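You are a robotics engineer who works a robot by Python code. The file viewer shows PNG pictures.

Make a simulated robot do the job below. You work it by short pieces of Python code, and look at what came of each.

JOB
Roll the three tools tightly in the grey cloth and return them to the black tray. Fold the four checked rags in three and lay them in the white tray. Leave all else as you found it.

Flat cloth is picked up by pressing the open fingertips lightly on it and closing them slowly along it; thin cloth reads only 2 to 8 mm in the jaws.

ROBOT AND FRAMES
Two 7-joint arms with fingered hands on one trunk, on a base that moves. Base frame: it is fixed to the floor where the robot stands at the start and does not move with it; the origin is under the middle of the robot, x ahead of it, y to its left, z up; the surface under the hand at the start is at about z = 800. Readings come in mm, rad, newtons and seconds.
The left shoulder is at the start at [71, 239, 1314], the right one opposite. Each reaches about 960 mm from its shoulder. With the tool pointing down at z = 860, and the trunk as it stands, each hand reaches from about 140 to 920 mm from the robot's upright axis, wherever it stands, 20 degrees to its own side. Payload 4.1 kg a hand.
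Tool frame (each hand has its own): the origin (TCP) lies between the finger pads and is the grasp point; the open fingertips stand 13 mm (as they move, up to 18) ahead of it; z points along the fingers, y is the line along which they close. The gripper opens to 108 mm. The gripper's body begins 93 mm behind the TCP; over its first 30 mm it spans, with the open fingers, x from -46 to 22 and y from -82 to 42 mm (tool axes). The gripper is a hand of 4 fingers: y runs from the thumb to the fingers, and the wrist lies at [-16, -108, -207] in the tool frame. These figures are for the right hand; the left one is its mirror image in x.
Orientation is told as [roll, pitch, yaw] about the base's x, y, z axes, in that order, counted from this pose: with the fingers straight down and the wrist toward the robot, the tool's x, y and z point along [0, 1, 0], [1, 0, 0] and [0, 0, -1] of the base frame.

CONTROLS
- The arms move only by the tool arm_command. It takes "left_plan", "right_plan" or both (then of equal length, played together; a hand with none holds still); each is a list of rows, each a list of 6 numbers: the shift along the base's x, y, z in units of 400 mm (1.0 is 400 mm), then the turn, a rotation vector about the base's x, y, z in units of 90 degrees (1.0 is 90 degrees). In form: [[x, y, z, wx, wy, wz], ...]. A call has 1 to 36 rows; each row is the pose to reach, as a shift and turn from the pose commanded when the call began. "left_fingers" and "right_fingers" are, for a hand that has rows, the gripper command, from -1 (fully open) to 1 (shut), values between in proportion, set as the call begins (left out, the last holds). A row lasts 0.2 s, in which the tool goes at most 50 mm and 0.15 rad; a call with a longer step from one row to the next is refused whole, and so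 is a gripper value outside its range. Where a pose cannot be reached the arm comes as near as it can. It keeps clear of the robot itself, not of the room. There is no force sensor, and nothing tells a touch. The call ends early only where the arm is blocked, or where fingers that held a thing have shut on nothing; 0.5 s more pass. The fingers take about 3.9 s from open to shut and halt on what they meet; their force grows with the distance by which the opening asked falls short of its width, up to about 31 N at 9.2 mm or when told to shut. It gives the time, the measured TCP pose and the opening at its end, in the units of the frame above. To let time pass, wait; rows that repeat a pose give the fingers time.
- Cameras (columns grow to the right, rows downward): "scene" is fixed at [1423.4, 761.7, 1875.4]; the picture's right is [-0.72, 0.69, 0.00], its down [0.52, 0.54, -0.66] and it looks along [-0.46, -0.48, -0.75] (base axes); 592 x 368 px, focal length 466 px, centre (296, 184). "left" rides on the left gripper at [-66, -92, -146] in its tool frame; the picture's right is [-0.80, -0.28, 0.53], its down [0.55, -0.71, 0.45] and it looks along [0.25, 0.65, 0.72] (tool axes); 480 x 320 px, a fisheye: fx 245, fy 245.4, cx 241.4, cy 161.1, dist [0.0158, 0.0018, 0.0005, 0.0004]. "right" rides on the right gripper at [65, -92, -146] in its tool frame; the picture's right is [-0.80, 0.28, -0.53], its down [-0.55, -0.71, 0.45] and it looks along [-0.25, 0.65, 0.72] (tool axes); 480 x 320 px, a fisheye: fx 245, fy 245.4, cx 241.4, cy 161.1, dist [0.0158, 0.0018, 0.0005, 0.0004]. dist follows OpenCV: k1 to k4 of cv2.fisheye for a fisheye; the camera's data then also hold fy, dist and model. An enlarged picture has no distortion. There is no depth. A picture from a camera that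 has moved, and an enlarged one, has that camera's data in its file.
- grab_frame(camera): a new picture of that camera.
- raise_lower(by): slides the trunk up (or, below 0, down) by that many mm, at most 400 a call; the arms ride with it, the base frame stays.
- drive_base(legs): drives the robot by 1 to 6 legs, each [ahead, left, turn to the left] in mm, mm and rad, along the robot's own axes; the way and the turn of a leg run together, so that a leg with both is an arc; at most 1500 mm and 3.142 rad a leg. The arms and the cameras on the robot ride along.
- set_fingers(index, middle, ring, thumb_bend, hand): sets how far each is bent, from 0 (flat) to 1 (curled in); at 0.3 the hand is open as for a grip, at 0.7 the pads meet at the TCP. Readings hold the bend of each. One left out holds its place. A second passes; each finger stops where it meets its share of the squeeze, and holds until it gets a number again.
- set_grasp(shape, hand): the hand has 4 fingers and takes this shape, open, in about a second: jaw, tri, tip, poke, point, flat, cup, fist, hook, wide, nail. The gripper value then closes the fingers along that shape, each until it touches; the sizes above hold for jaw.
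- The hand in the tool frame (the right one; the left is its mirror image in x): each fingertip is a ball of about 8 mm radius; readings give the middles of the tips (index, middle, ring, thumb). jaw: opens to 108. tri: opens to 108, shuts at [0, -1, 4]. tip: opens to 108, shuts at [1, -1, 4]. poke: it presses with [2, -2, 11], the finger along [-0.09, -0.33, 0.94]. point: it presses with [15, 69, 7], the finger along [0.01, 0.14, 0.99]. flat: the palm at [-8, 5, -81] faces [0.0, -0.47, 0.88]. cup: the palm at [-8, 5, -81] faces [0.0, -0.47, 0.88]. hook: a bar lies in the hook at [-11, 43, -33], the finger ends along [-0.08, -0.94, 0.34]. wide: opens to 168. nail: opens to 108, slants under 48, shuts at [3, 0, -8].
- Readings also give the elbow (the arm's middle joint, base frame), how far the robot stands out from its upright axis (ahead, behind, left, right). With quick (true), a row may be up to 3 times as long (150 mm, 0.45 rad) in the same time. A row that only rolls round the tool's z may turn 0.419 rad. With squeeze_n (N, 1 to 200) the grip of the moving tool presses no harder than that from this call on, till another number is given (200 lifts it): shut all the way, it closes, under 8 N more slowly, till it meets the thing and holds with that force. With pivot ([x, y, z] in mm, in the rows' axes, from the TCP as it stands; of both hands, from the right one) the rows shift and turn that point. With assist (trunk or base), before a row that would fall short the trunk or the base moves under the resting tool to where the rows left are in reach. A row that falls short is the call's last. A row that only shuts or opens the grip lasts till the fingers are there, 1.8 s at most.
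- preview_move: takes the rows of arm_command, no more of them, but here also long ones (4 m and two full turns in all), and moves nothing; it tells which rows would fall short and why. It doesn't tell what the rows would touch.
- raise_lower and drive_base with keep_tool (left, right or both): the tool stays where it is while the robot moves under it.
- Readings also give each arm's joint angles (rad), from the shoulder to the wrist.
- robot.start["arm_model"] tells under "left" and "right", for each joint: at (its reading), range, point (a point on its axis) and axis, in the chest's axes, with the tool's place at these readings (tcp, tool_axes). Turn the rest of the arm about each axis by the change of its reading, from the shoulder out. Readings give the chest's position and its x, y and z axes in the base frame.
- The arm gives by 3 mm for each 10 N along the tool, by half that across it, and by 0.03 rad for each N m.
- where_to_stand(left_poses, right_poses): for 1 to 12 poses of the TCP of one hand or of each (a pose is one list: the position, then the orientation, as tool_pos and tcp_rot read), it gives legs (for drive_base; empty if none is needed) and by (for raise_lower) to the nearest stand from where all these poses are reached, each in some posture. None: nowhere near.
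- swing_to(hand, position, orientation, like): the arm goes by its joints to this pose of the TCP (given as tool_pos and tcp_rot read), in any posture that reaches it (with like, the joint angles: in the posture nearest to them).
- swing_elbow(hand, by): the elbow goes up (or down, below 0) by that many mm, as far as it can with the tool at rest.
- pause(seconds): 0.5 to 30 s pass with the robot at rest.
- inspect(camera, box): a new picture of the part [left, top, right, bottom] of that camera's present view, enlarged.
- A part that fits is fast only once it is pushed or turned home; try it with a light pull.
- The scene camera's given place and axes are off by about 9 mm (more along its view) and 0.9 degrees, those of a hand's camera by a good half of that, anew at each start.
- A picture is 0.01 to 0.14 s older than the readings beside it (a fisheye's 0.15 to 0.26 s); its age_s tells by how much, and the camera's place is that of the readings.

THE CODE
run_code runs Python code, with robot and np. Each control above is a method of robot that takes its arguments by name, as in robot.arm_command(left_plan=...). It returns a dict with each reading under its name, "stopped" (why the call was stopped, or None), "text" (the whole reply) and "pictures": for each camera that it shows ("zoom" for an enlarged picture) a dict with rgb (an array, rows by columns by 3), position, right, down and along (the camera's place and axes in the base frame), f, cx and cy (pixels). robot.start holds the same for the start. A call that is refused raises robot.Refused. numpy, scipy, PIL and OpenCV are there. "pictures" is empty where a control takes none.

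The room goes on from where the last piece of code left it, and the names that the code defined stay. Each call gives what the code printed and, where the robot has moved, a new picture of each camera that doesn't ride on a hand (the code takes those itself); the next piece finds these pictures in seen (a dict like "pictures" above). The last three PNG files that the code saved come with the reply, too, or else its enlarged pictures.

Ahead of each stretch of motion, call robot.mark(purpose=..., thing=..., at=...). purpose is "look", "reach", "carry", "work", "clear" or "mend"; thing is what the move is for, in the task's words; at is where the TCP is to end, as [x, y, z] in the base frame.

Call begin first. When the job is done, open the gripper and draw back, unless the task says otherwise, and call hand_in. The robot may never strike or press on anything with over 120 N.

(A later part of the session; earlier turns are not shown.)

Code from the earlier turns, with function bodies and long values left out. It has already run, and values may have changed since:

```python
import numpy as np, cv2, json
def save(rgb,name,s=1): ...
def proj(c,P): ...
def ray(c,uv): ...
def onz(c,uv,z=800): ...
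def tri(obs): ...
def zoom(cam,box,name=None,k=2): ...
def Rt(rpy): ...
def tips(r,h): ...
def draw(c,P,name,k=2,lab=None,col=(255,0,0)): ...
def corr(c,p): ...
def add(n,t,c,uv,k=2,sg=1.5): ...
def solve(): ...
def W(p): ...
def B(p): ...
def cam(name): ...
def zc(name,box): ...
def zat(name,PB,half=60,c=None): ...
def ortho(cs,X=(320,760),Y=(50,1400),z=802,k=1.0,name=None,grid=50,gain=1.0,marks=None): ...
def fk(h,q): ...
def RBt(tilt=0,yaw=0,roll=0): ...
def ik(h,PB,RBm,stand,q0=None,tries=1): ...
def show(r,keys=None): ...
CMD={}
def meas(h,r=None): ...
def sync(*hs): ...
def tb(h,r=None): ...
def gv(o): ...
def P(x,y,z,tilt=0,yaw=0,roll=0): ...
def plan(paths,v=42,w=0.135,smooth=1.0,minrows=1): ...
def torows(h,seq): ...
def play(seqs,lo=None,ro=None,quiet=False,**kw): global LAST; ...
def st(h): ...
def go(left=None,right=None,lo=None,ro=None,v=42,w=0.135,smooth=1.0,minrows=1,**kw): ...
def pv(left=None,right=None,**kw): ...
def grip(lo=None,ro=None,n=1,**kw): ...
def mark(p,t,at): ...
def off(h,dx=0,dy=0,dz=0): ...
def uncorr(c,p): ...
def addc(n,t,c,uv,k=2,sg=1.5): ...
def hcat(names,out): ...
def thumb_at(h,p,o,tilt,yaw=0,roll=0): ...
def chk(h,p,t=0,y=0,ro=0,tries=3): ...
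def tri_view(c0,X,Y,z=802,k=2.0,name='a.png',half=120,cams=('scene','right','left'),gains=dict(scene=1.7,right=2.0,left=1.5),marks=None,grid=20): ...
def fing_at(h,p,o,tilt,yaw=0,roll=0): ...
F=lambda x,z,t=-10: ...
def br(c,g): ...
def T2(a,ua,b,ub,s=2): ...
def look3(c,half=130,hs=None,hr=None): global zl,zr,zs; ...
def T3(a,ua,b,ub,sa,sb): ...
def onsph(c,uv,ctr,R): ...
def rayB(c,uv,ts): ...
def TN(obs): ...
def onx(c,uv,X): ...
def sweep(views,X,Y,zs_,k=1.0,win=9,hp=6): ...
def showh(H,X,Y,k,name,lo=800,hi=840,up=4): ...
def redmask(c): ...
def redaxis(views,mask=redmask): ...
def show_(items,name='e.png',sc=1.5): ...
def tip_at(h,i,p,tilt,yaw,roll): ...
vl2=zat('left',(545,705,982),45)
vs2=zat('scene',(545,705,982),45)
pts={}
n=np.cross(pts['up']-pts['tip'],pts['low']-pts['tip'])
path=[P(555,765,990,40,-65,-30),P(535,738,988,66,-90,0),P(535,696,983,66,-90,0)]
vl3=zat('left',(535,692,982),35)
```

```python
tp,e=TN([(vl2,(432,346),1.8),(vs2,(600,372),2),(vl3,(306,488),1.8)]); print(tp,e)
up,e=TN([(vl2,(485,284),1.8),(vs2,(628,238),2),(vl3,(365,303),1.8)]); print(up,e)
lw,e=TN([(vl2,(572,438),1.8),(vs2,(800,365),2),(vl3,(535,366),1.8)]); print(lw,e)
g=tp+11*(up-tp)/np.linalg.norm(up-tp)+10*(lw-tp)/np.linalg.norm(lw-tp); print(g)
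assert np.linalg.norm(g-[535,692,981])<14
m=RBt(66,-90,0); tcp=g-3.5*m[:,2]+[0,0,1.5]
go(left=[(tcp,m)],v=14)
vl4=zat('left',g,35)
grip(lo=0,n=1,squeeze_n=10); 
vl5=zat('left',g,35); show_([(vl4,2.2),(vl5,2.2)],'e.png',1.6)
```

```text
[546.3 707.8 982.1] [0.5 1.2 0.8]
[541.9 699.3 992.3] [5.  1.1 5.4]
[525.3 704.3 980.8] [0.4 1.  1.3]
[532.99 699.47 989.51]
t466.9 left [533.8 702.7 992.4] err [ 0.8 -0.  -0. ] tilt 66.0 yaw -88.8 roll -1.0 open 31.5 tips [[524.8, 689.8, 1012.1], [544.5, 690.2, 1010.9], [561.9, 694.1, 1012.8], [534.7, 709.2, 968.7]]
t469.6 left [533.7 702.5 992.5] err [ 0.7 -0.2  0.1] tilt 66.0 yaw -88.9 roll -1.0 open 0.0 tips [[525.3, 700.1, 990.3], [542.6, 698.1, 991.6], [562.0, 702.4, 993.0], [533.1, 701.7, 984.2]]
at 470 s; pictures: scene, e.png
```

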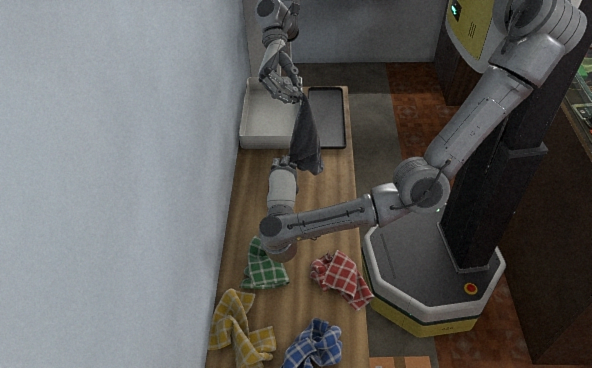

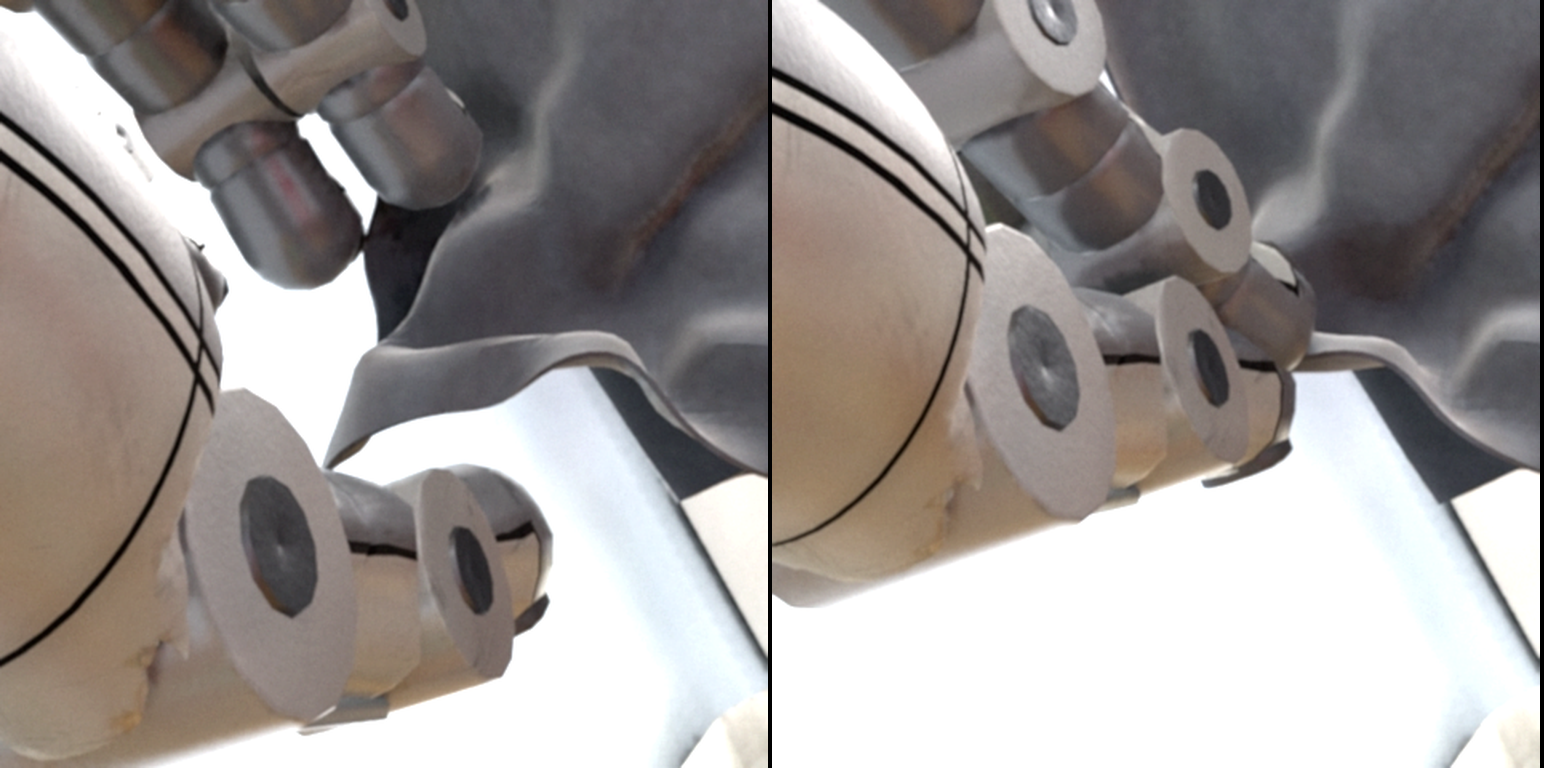

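```python
Lp=[P(538,722,1030,60,-90,0),P(542,738,1085,50,-90,0),P(545,742,1115,42,-90,0)]
Rp=[P(522,585,1165,0,32,55),P(538,545,1140,0,12,55),P(545,531,1115,0,0,55)]
for a,b in zip(Lp,Rp): print(np.linalg.norm(a[0]-b[0]).round(1),end=' ')
pv(left=Lp,right=Rp,v=26,smooth=2)
mark('work','grey cloth',(545,531,1115))
go(left=Lp,right=Rp,v=26,w=0.1,smooth=2)
```

```text
193.0 200.7 211.0 every row is in reach
left fingertips at the last pose, as now bent (base frame): [[902.0, 144.0, 1112.0], [914.0, 130.0, 1112.0], [930.0, 119.0, 1116.0], [912.0, 142.0, 1107.0]]
right fingertips at the last pose, as now bent (base frame): [[769.0, -4.0, 1123.0], [760.0, -12.0, 1105.0], [750.0, -21.0, 1093.0], [758.0, -1.0, 1114.0]]
t475.3 left [ 545.   741.8 1115.4] err [-0.  -0.2  0.4] tilt 42.4 yaw -89.3 roll -0.3 open 0.0 tips [[536.3, 738.4, 1112.2], [553.9, 738.2, 1112.8], [573.3, 741.6, 1115.8], [544.1, 745.0, 1107.1]]
t475.3 right [ 544.1  531.  1115.6] err [-0.9 -0.   0.6] tilt -0.0 yaw 0.2 roll 55.4 open 0.0 tips [[546.4, 540.5, 1122.2], [545.8, 528.2, 1105.1], [544.1, 515.0, 1092.3], [536.6, 534.5, 1114.5]]
at 475 s; pictures: scene
```

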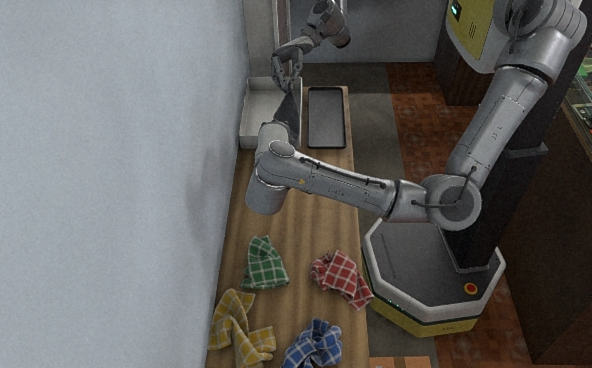

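```python
vr=zat('right',(545,640,980),120); vl=zat('left',(545,640,980),120); vs=zat('scene',(545,680,920),90)
show_([(vr,2.3),(vl,1.9)],'e.png',1.8); show_([(vs,1.9)],'f.png',1.5)
```

```text
at 477 s; pictures: e.png, f.png
```

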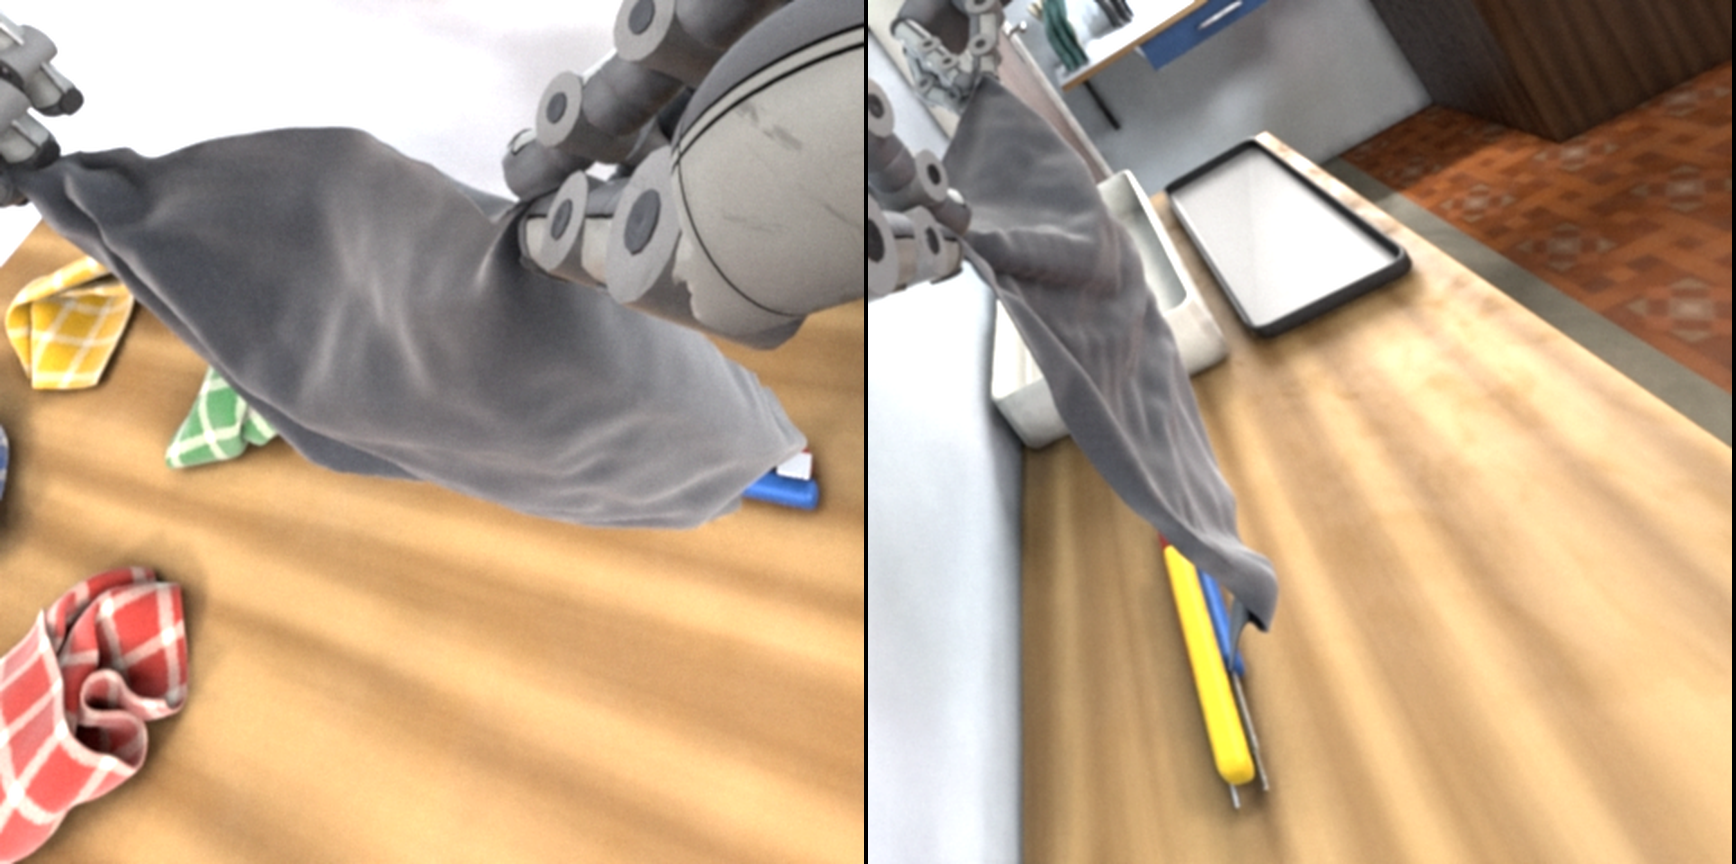

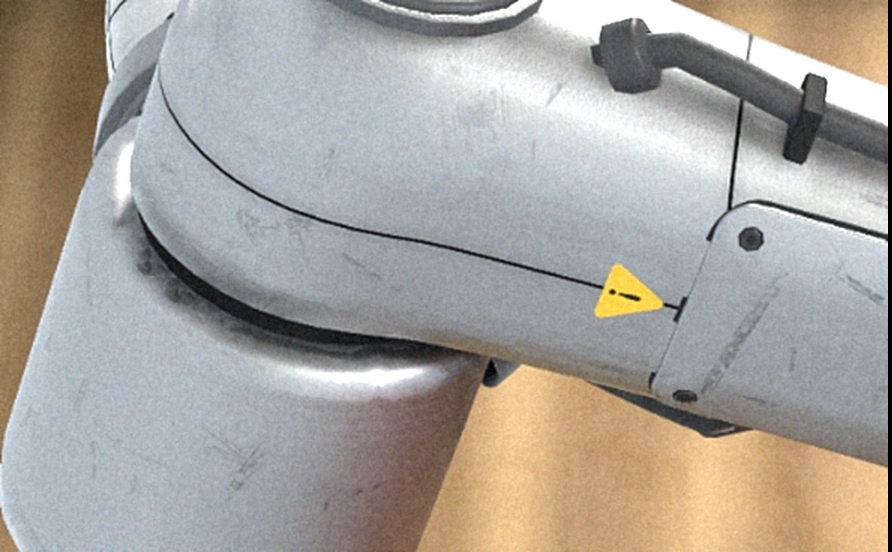

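```python
import inspect as _i
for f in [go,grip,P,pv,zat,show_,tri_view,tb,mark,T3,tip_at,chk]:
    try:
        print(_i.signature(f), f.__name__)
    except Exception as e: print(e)
print(CMD)
s=cam('scene'); l=cam('left'); r=cam('right')
show_([(s,1.8)],'a.png',2)
show_([(l,1.8),(r,2.2)],'e.png',1.5)
print(tb('left'),tb('right'))
```

```text
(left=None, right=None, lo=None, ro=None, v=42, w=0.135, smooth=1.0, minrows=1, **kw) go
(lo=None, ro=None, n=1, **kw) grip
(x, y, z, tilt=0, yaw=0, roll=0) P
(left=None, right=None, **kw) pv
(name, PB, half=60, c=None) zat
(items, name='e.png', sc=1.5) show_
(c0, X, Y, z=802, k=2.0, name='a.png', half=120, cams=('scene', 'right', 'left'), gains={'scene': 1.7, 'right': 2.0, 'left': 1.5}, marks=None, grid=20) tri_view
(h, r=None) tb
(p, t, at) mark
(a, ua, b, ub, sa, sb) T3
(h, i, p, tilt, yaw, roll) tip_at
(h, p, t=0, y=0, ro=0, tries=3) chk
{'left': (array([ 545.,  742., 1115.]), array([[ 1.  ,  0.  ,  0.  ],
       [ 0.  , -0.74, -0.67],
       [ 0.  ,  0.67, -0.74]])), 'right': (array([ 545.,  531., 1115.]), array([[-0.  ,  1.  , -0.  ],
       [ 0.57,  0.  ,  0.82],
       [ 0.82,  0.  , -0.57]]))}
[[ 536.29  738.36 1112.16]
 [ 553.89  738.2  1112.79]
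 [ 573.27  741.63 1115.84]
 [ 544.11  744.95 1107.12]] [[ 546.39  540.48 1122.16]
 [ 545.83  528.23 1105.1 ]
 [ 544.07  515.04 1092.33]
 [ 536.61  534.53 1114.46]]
at 480 s; pictures: a.png, e.png
```

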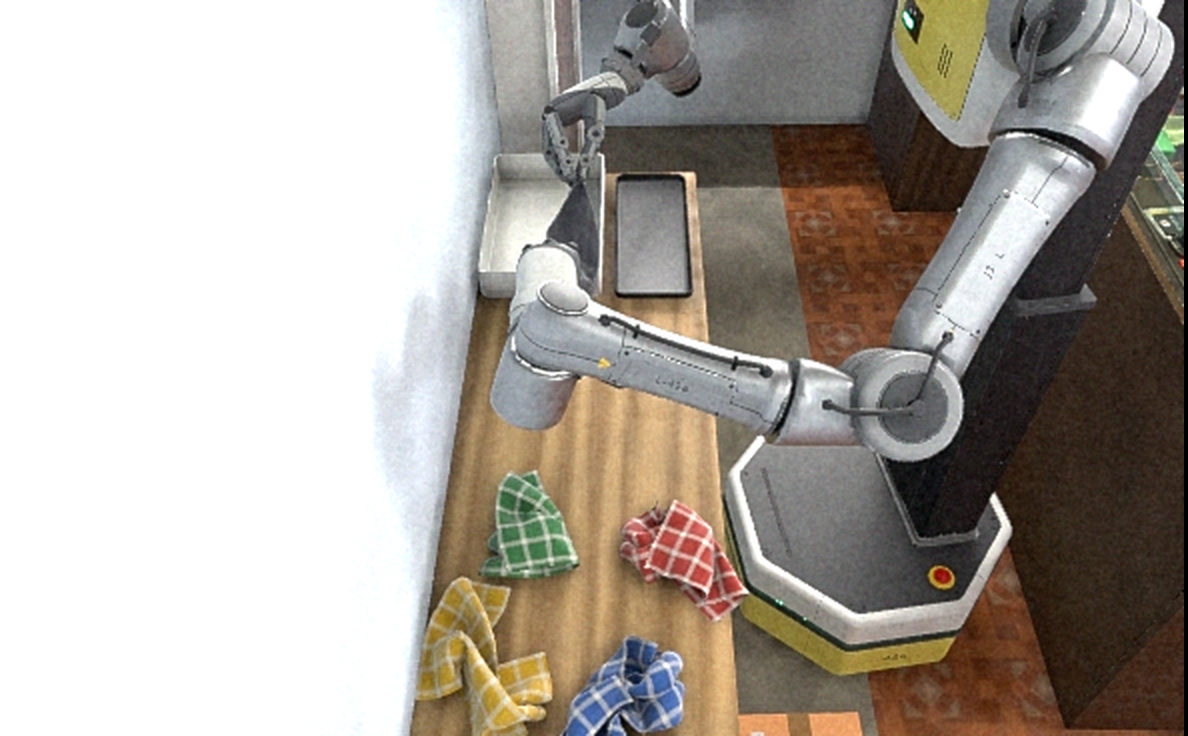

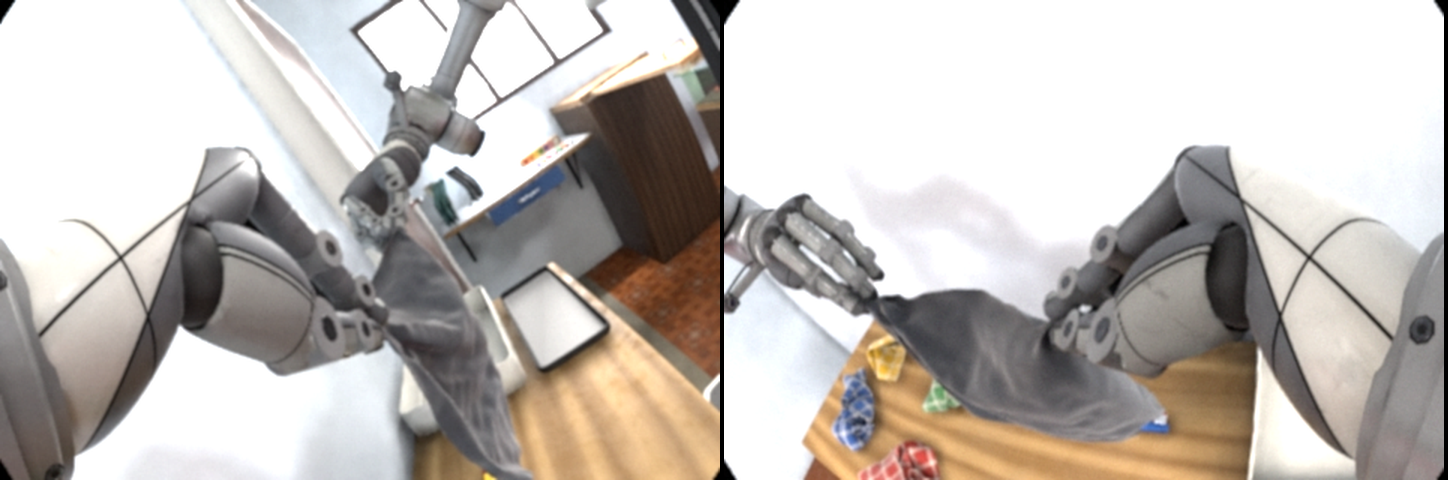

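```python
L=[P(600,750,1095,38,-90),P(637,755,1055,35,-90)]
R=[P(600,535,1095,0,0,55),P(637,538,1055,0,0,55)]
print(pv(left=L,right=R))
mark('carry','grey cloth',[637,755,1055])
go(left=L,right=R,v=30)
robot.pause(seconds=1.0)
s=cam('scene'); l=cam('left'); r=cam('right')
zs=zat('scene',[620,630,880],60)
zl=zat('left',[630,640,850],110); zr=zat('right',[630,640,850],110)
show_([(zs,1.8)],'a.png',2)
show_([(zl,1.8),(zr,2.2)],'e.png',1.5)
```

```text
every row is in reach
left fingertips at the last pose, as now bent (base frame): [[976.0, 88.0, 1052.0], [988.0, 74.0, 1051.0], [1004.0, 63.0, 1055.0], [987.0, 87.0, 1047.0]]
right fingertips at the last pose, as now bent (base frame): [[839.0, -64.0, 1063.0], [830.0, -72.0, 1045.0], [820.0, -81.0, 1033.0], [828.0, -61.0, 1054.0]]
None
t485.8 left [ 638.1  754.9 1055.3] err [ 1.1 -0.1  0.3] tilt 35.1 yaw -89.4 roll -0.3 open 0.0 tips [[629.4, 751.9, 1051.7], [647.0, 751.6, 1052.2], [666.4, 754.6, 1055.7], [637.2, 759.1, 1047.5]]
t485.8 right [ 637.2  538.  1055.4] err [ 0.2 -0.   0.4] tilt 0.3 yaw -0.1 roll 55.4 open 0.0 tips [[639.5, 547.5, 1062.0], [639.0, 535.2, 1044.9], [637.2, 522.0, 1032.1], [629.8, 541.6, 1054.2]]
at 488 s; pictures: scene, a.png, e.png
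```

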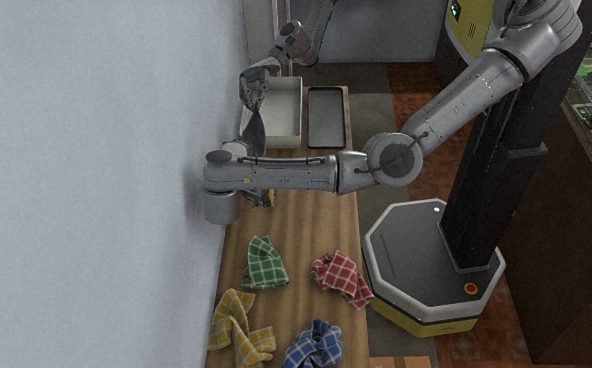

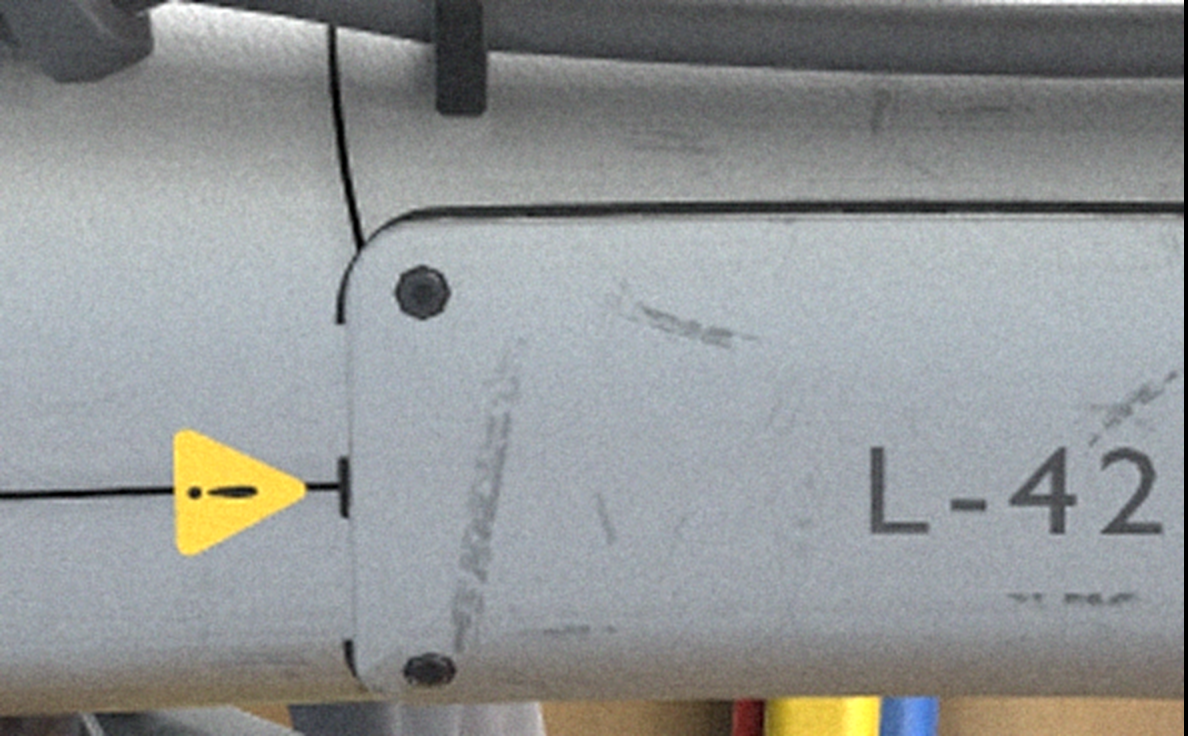

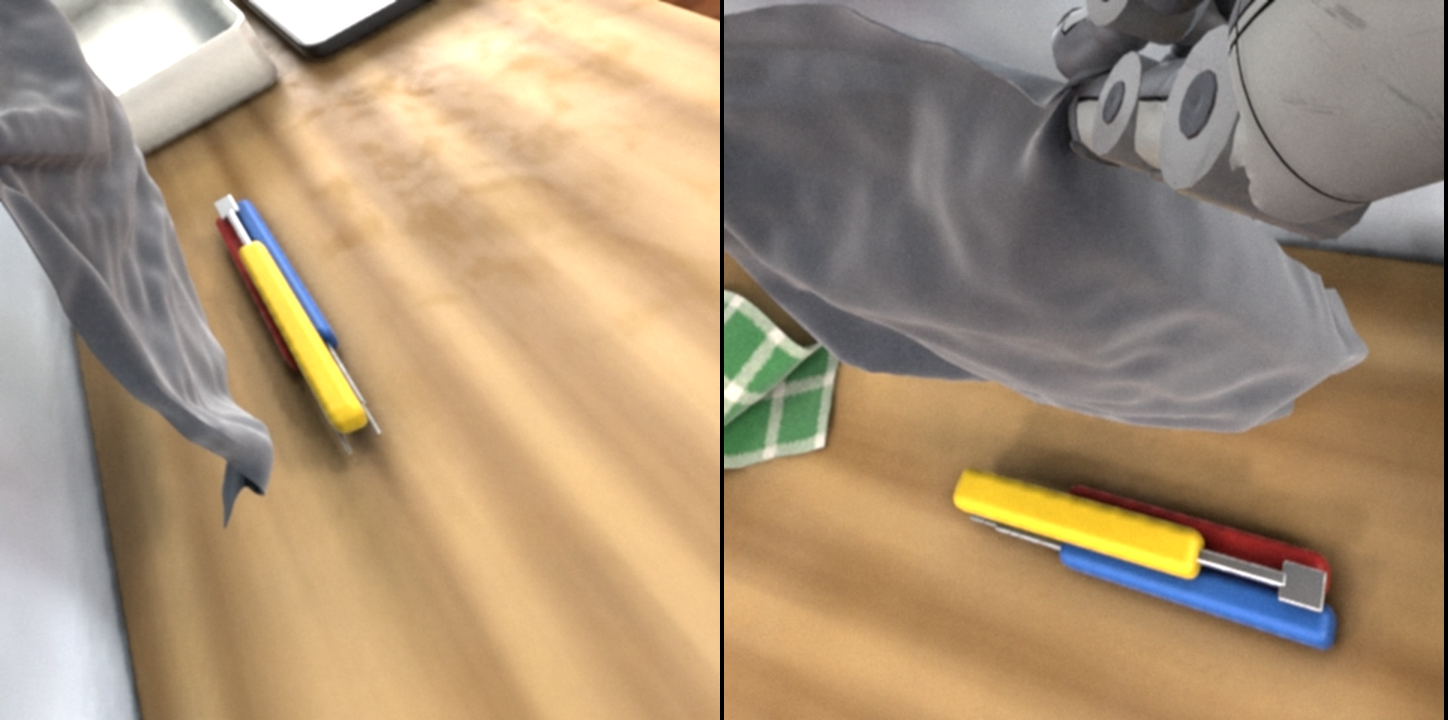

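```python
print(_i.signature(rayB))
def rayline(pic,uv,sc):
    o,d=rayB(pic,(uv[0]/sc,uv[1]/sc)); return np.array(o),np.array(d)
for nm,pic,uv in [('L corner',zl,(225,527)),('L bulge',zl,(268,470)),('R corner',zr,(1365-724,352)),('R bottom mid',zr,(1245-724,430)),('R left',zr,(850-724,368)),('R left2',zr,(980-724,380))]:
    o,d=rayline(pic,uv,1.5)
    print(nm,o.round(),d.round(2))
    for z in (880,860,840,820):
        t=(z-o[2])/d[2]; print('   ',(o+t*d).round())
```

```text
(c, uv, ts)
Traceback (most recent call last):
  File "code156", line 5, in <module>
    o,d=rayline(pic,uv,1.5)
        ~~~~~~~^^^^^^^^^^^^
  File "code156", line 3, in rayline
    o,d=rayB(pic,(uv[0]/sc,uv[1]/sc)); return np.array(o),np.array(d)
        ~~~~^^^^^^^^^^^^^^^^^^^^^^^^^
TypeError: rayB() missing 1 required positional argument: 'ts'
at 488 s; pictures: none, as the robot has not moved
```

```python
def rayline(pic,uv,sc):
    u,v=uv[0]/sc,uv[1]/sc
    a=np.array(rayB(pic,(u,v),[0.0,100.0]))
    a=a.reshape(-1,3); d=a[1]-a[0]; return a[0],d/np.linalg.norm(d)
def atz(pic,uv,sc,z):
    o,d=rayline(pic,uv,sc); return o+(z-o[2])/d[2]*d
for nm,pic,uv in [('L corner',zl,(225,527)),('L bulge',zl,(268,470)),('R corner',zr,(1365-724,352)),('R bottom mid',zr,(1245-724,430)),('R left',zr,(850-724,368)),('R left2',zr,(980-724,380))]:
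    print(nm,[atz(pic,uv,1.5,z).round() for z in (880,860,840,820)])
print('yellow end',T3(zl,(352,420),zr,(965-724,490),1.5,1.5))
print('yellow head',T3(zl,(227,206),zr,(1303-724,585),1.5,1.5))
```

```text
L corner [array([643., 754., 880.]), array([649., 742., 860.]), array([655., 729., 840.]), array([661., 716., 820.])]
L bulge [array([622., 743., 880.]), array([627., 729., 860.]), array([631., 716., 840.]), array([635., 702., 820.])]
R corner [array([655., 530., 880.]), array([662., 535., 860.]), array([668., 540., 840.]), array([675., 545., 820.])]
R bottom mid [array([624., 565., 880.]), array([629., 572., 860.]), array([634., 579., 840.]), array([639., 586., 820.])]
R left [array([613., 728., 880.]), array([618., 745., 860.]), array([622., 763., 840.]), array([626., 781., 820.])]
R left2 [array([620., 668., 880.]), array([625., 682., 860.]), array([629., 695., 840.]), array([634., 709., 820.])]
yellow end (array([594.9, 696. , 820.2]), 0.2)
yellow head (array([597.1, 555.2, 820.6]), 0.6)
at 488 s; pictures: none, as the robot has not moved
```

```python
L=[P(640,746,1020,33,-90)]
R=[P(640,529,1020,0,0,55)]
mark('carry','grey cloth',[640,746,1020])
go(left=L,right=R,v=20)
zs=zat('scene',[620,660,830],40)
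zl=zat('left',[630,650,820],110); zr=zat('right',[630,630,820],110)
show_([(zl,1.8),(zr,2.2)],'e.png',1.5)
show_([(zs,1.8)],'a.png',2)
```

```text
t489.8 left [ 640.9  745.9 1020.1] err [ 0.9 -0.1  0.1] tilt 33.1 yaw -89.6 roll 0.0 open 0.0 tips [[632.2, 743.0, 1016.3], [649.8, 742.7, 1017.0], [669.2, 745.6, 1020.6], [640.0, 750.4, 1012.4]]
t489.8 right [ 640.4  529.4 1020.6] err [0.4 0.4 0.6] tilt 0.3 yaw -0.1 roll 55.4 open 0.0 tips [[642.7, 538.9, 1027.2], [642.2, 526.7, 1010.1], [640.4, 513.5, 997.3], [632.9, 533.0, 1019.4]]
at 490 s; pictures: scene, e.png, a.png
```

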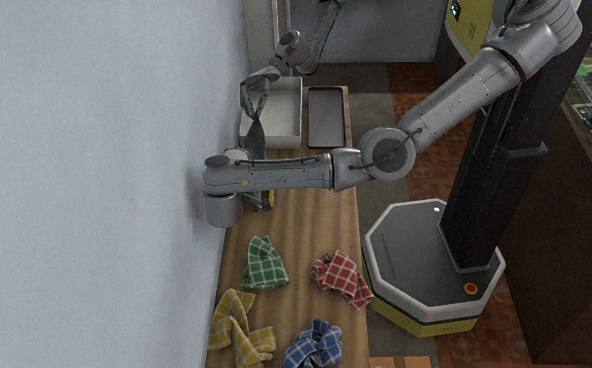

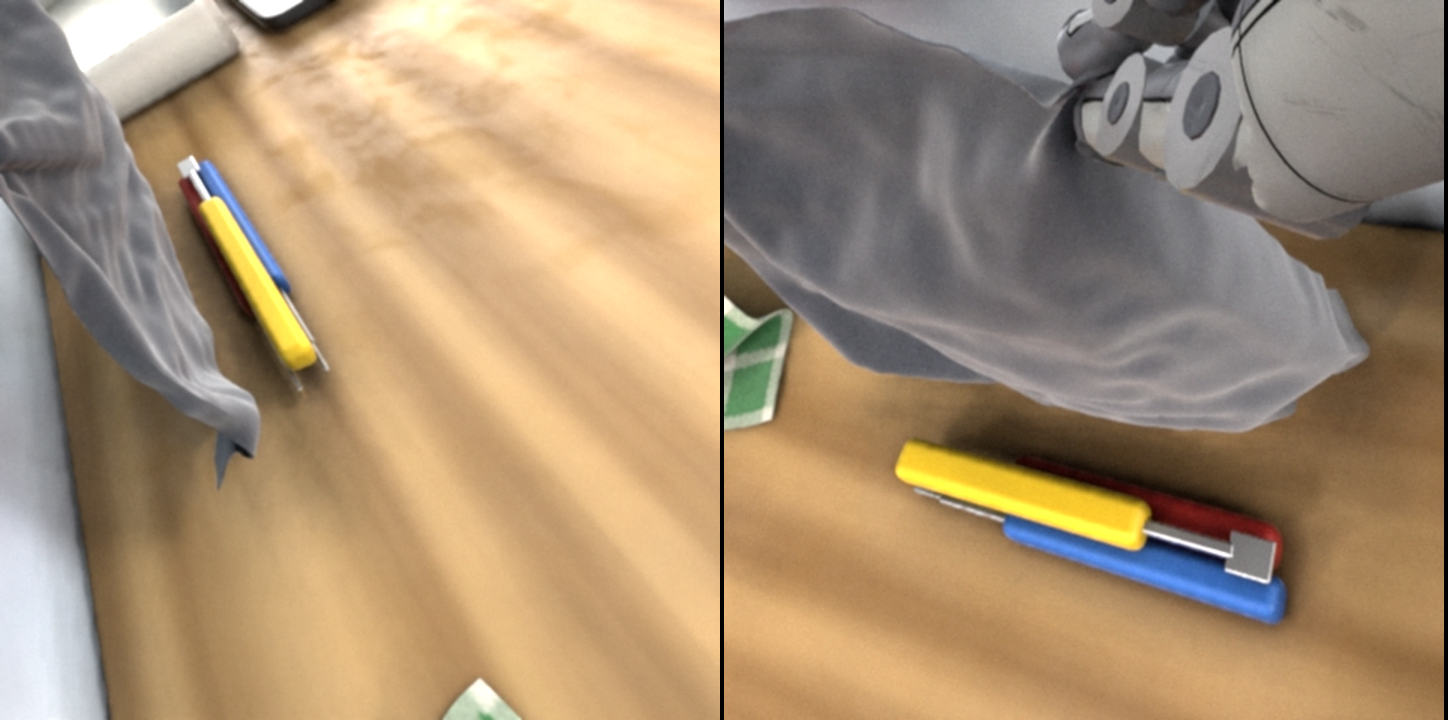

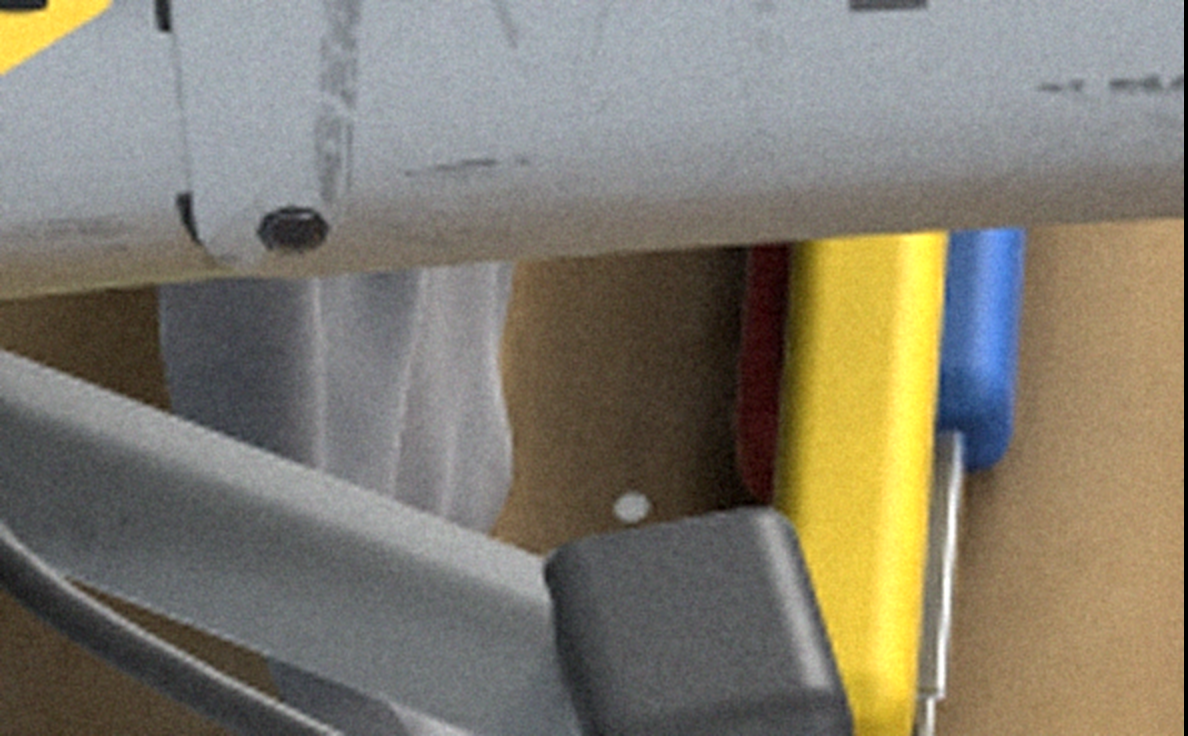

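```python
L=[P(650,746,1016,33,-83),P(648,746,1003,33,-83),P(625,746,992,32,-85),P(590,746,982,30,-88)]
R=[P(650,529,1016,0,0,55),P(648,529,1003,0,0,55),P(625,529,992,0,0,54),P(590,529,982,0,0,52)]
L2=[P(550,746,956,27,-90),P(510,746,912,22,-90),P(478,746,868,18,-90),P(457,746,834,15,-90)]
R2=[P(550,529,956,0,0,48),P(510,529,912,0,0,43),P(478,529,868,0,0,38),P(457,529,834,0,0,35)]
pv(left=L+L2,right=R+R2)
mark('work','grey cloth',[457,746,834])
go(left=L,right=R,v=16)
zl=zat('left',[620,650,820],110); zr=zat('right',[620,630,820],110)
show_([(zl,1.8),(zr,2.2)],'e.png',1.5)
```

```text
every row is in reach
left fingertips at the last pose, as now bent (base frame): [[844.0, 210.0, 831.0], [856.0, 196.0, 829.0], [870.0, 184.0, 834.0], [855.0, 210.0, 828.0]]
right fingertips at the last pose, as now bent (base frame): [[707.0, 58.0, 838.0], [694.0, 46.0, 826.0], [681.0, 35.0, 819.0], [694.0, 59.0, 832.0]]
t496.3 left [589.9 746.1 981.8] err [-0.1  0.1 -0.2] tilt 30.3 yaw -87.8 roll 0.2 open 0.0 tips [[580.6, 743.9, 979.5], [598.9, 743.4, 978.5], [618.2, 746.7, 982.3], [588.9, 750.9, 974.4]]
t496.3 right [589.7 529.1 983.1] err [-0.3  0.1  1.1] tilt 0.2 yaw -0.1 roll 52.5 open 0.0 tips [[592.0, 539.0, 989.2], [591.4, 525.8, 972.8], [589.6, 512.0, 960.7], [582.2, 532.7, 981.8]]
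at 497 s; pictures: scene, e.png
```

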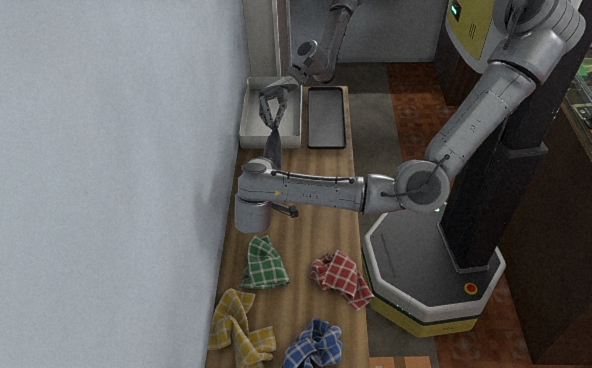

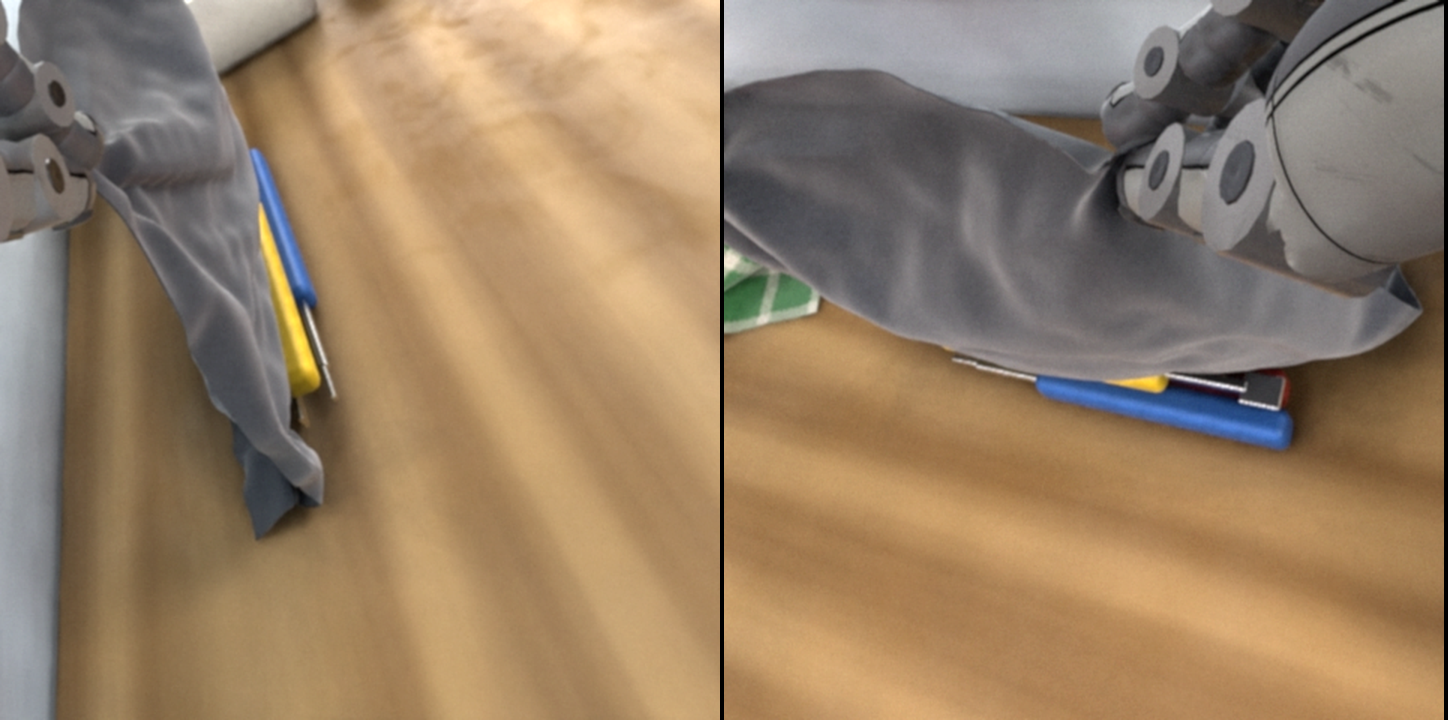

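```python
print(atz(zl,(257,538),1.5,802).round(),atz(zl,(322,502),1.5,805).round(),atz(zl,(235,430),1.5,802).round(),atz(zr,(1422-724,310),1.5,805).round())
go(left=L2,right=R2,v=22)
zs=zat('scene',[560,630,810],62)
zl=zat('left',[570,650,810],130); zr=zat('right',[570,630,810],130)
show_([(zl,1.8),(zr,2.2)],'e.png',1.5)
show_([(zs,1.8)],'a.png',2)
```

```text
[633. 727. 802.] [606. 727. 805.] [634. 687. 802.] [643. 507. 805.]
t502.8 left [457.1 746.8 833.8] err [ 0.1  0.8 -0.2] tilt 15.1 yaw -89.7 roll 0.0 open 0.0 tips [[448.2, 745.7, 830.4], [466.1, 744.7, 829.8], [485.4, 746.3, 834.1], [456.3, 753.4, 827.9]]
t502.8 right [456.9 529.1 835.3] err [-0.1  0.1  1.3] tilt 0.2 yaw 0.1 roll 35.1 open 0.0 tips [[459.1, 540.3, 838.2], [458.6, 522.9, 826.4], [456.8, 506.1, 819.0], [449.4, 532.1, 833.0]]
at 503 s; pictures: scene, e.png, a.png
```

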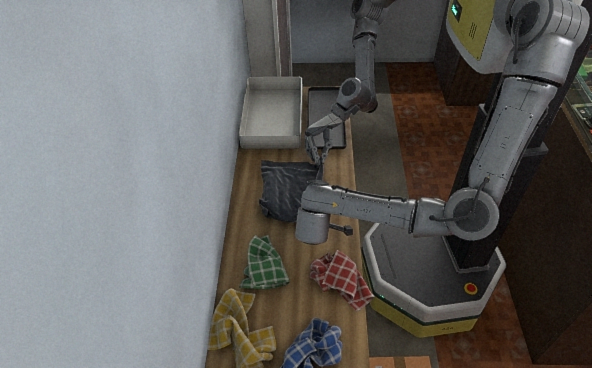

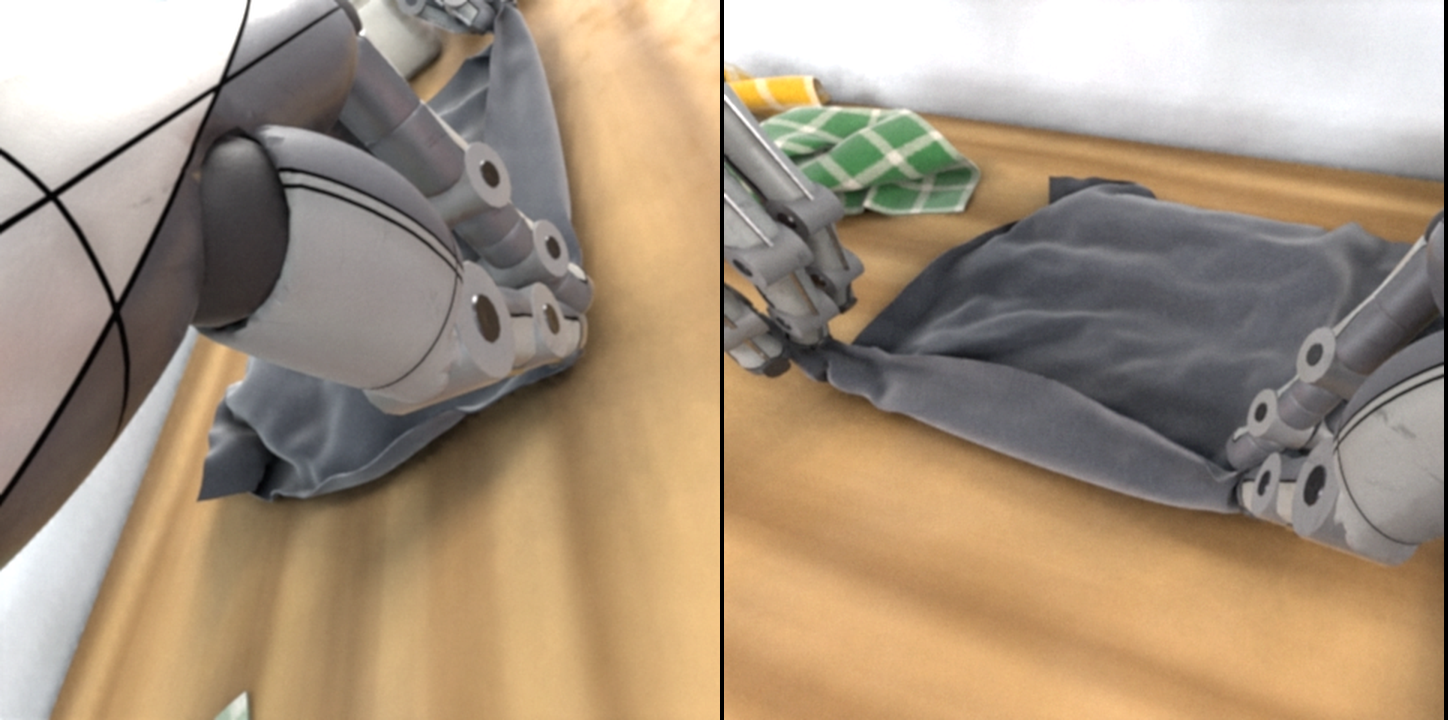

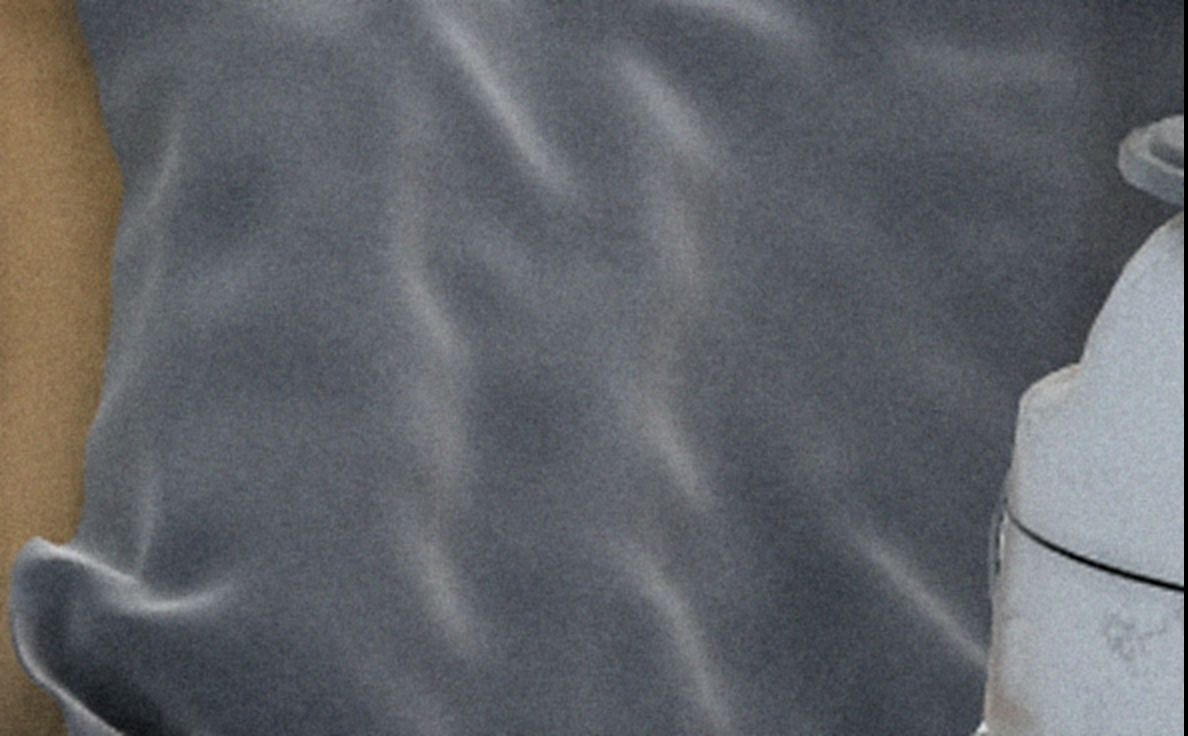

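```python
tri_view([560,630],(420,680),(490,790),z=803,k=2.6,half=150,cams=('scene',))
zs=zat('scene',[560,630,810],150)
show_([(zs,1.8)],'e.png',2)
```

```text
at 503 s; pictures: a.png, e.png
```

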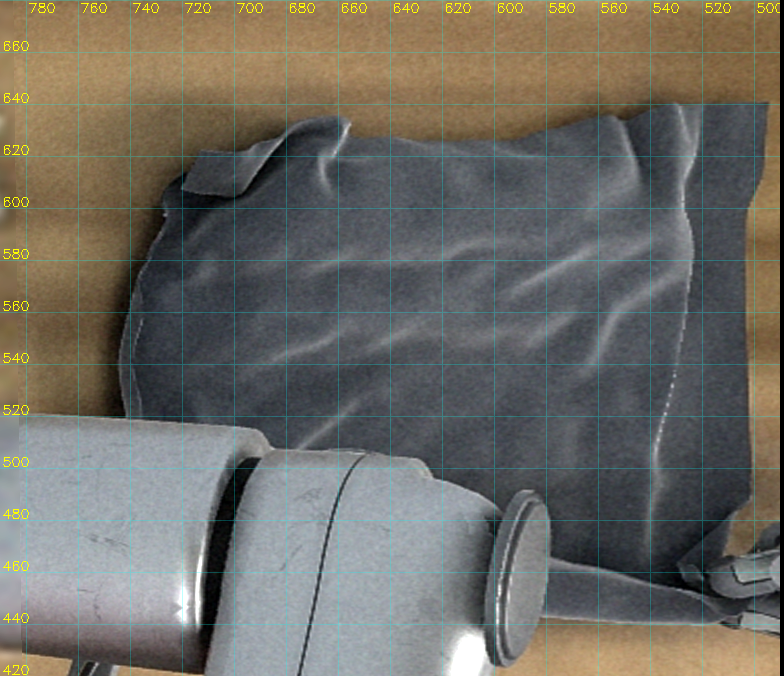

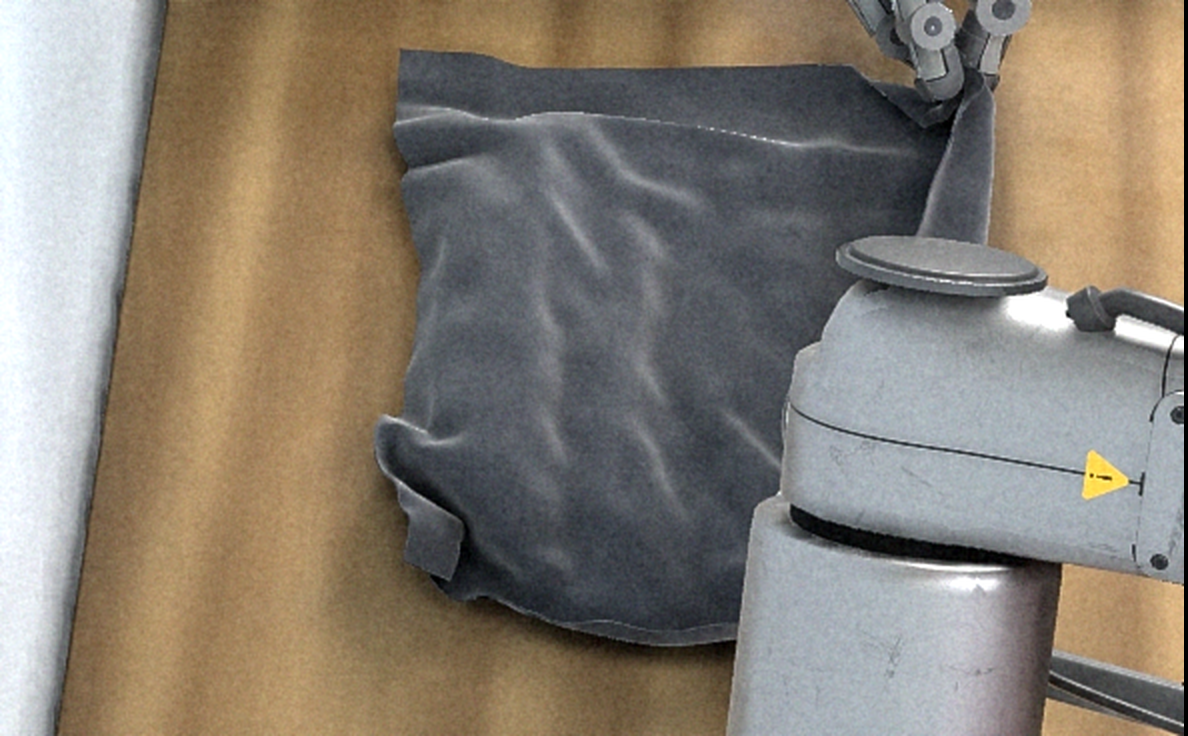

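```python
dy=8
L=[P(482,746,872,18,-90),P(525,748,932,25,-90),P(575,750,988,30,-87),P(625,746+dy,1022,33,-82),P(662,746+dy,1030,33,-78)]
R=[P(482,529,872,0,0,38),P(525,531,932,0,0,45),P(575,533,988,0,0,52),P(625,529+dy,1022,0,0,55),P(662,529+dy,1030,0,0,55)]
L1=[P(662,746+dy,1010,33,-78),P(644,746+dy,988,32,-80),P(622,746+dy,968,31,-84)]
R1=[P(662,529+dy,1010,0,0,55),P(644,529+dy,988,0,0,54),P(622,529+dy,968,0,0,52)]
pv(left=L+L1,right=R+R1)
mark('mend','grey cloth',[622,746+dy,968])
go(left=L,right=R,v=26)
go(left=L1,right=R1,v=14)
zs=zat('scene',[600,640,810],150)
zl=zat('left',[620,660,815],110); zr=zat('right',[620,630,815],110)
show_([(zl,1.8),(zr,2.2)],'e.png',1.5)
```

```text
every row is in reach
left fingertips at the last pose, as now bent (base frame): [[965.0, 97.0, 964.0], [978.0, 85.0, 964.0], [994.0, 75.0, 968.0], [975.0, 98.0, 960.0]]
right fingertips at the last pose, as now bent (base frame): [[828.0, -54.0, 975.0], [818.0, -63.0, 958.0], [808.0, -72.0, 947.0], [817.0, -52.0, 967.0]]
t507.0 left [ 662.1  754.3 1029.9] err [ 0.1  0.3 -0.1] tilt 33.1 yaw -77.9 roll 0.2 open 0.0 tips [[653.8, 751.0, 1027.2], [671.5, 753.1, 1026.8], [689.9, 759.8, 1030.5], [660.4, 758.5, 1022.2]]
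t507.0 right [ 662.4  537.3 1030.7] err [0.4 0.3 0.7] tilt 0.4 yaw 0.0 roll 55.5 open 0.0 tips [[664.7, 546.8, 1037.3], [664.2, 534.5, 1020.2], [662.5, 521.4, 1007.4], [654.9, 540.8, 1029.5]]
t509.8 left [622.5 754.1 967.6] err [ 0.5  0.1 -0.4] tilt 31.2 yaw -83.9 roll -0.1 open 0.0 tips [[613.8, 751.7, 964.9], [631.7, 751.9, 964.3], [650.7, 756.5, 968.0], [621.2, 758.6, 960.1]]
t509.8 right [622.2 537.  969. ] err [0.2 0.  1. ] tilt 0.3 yaw 0.1 roll 52.3 open 0.0 tips [[624.4, 546.9, 975.1], [623.9, 533.7, 958.7], [622.2, 519.9, 946.6], [614.7, 540.6, 967.6]]
at 510 s; pictures: scene, e.png
```

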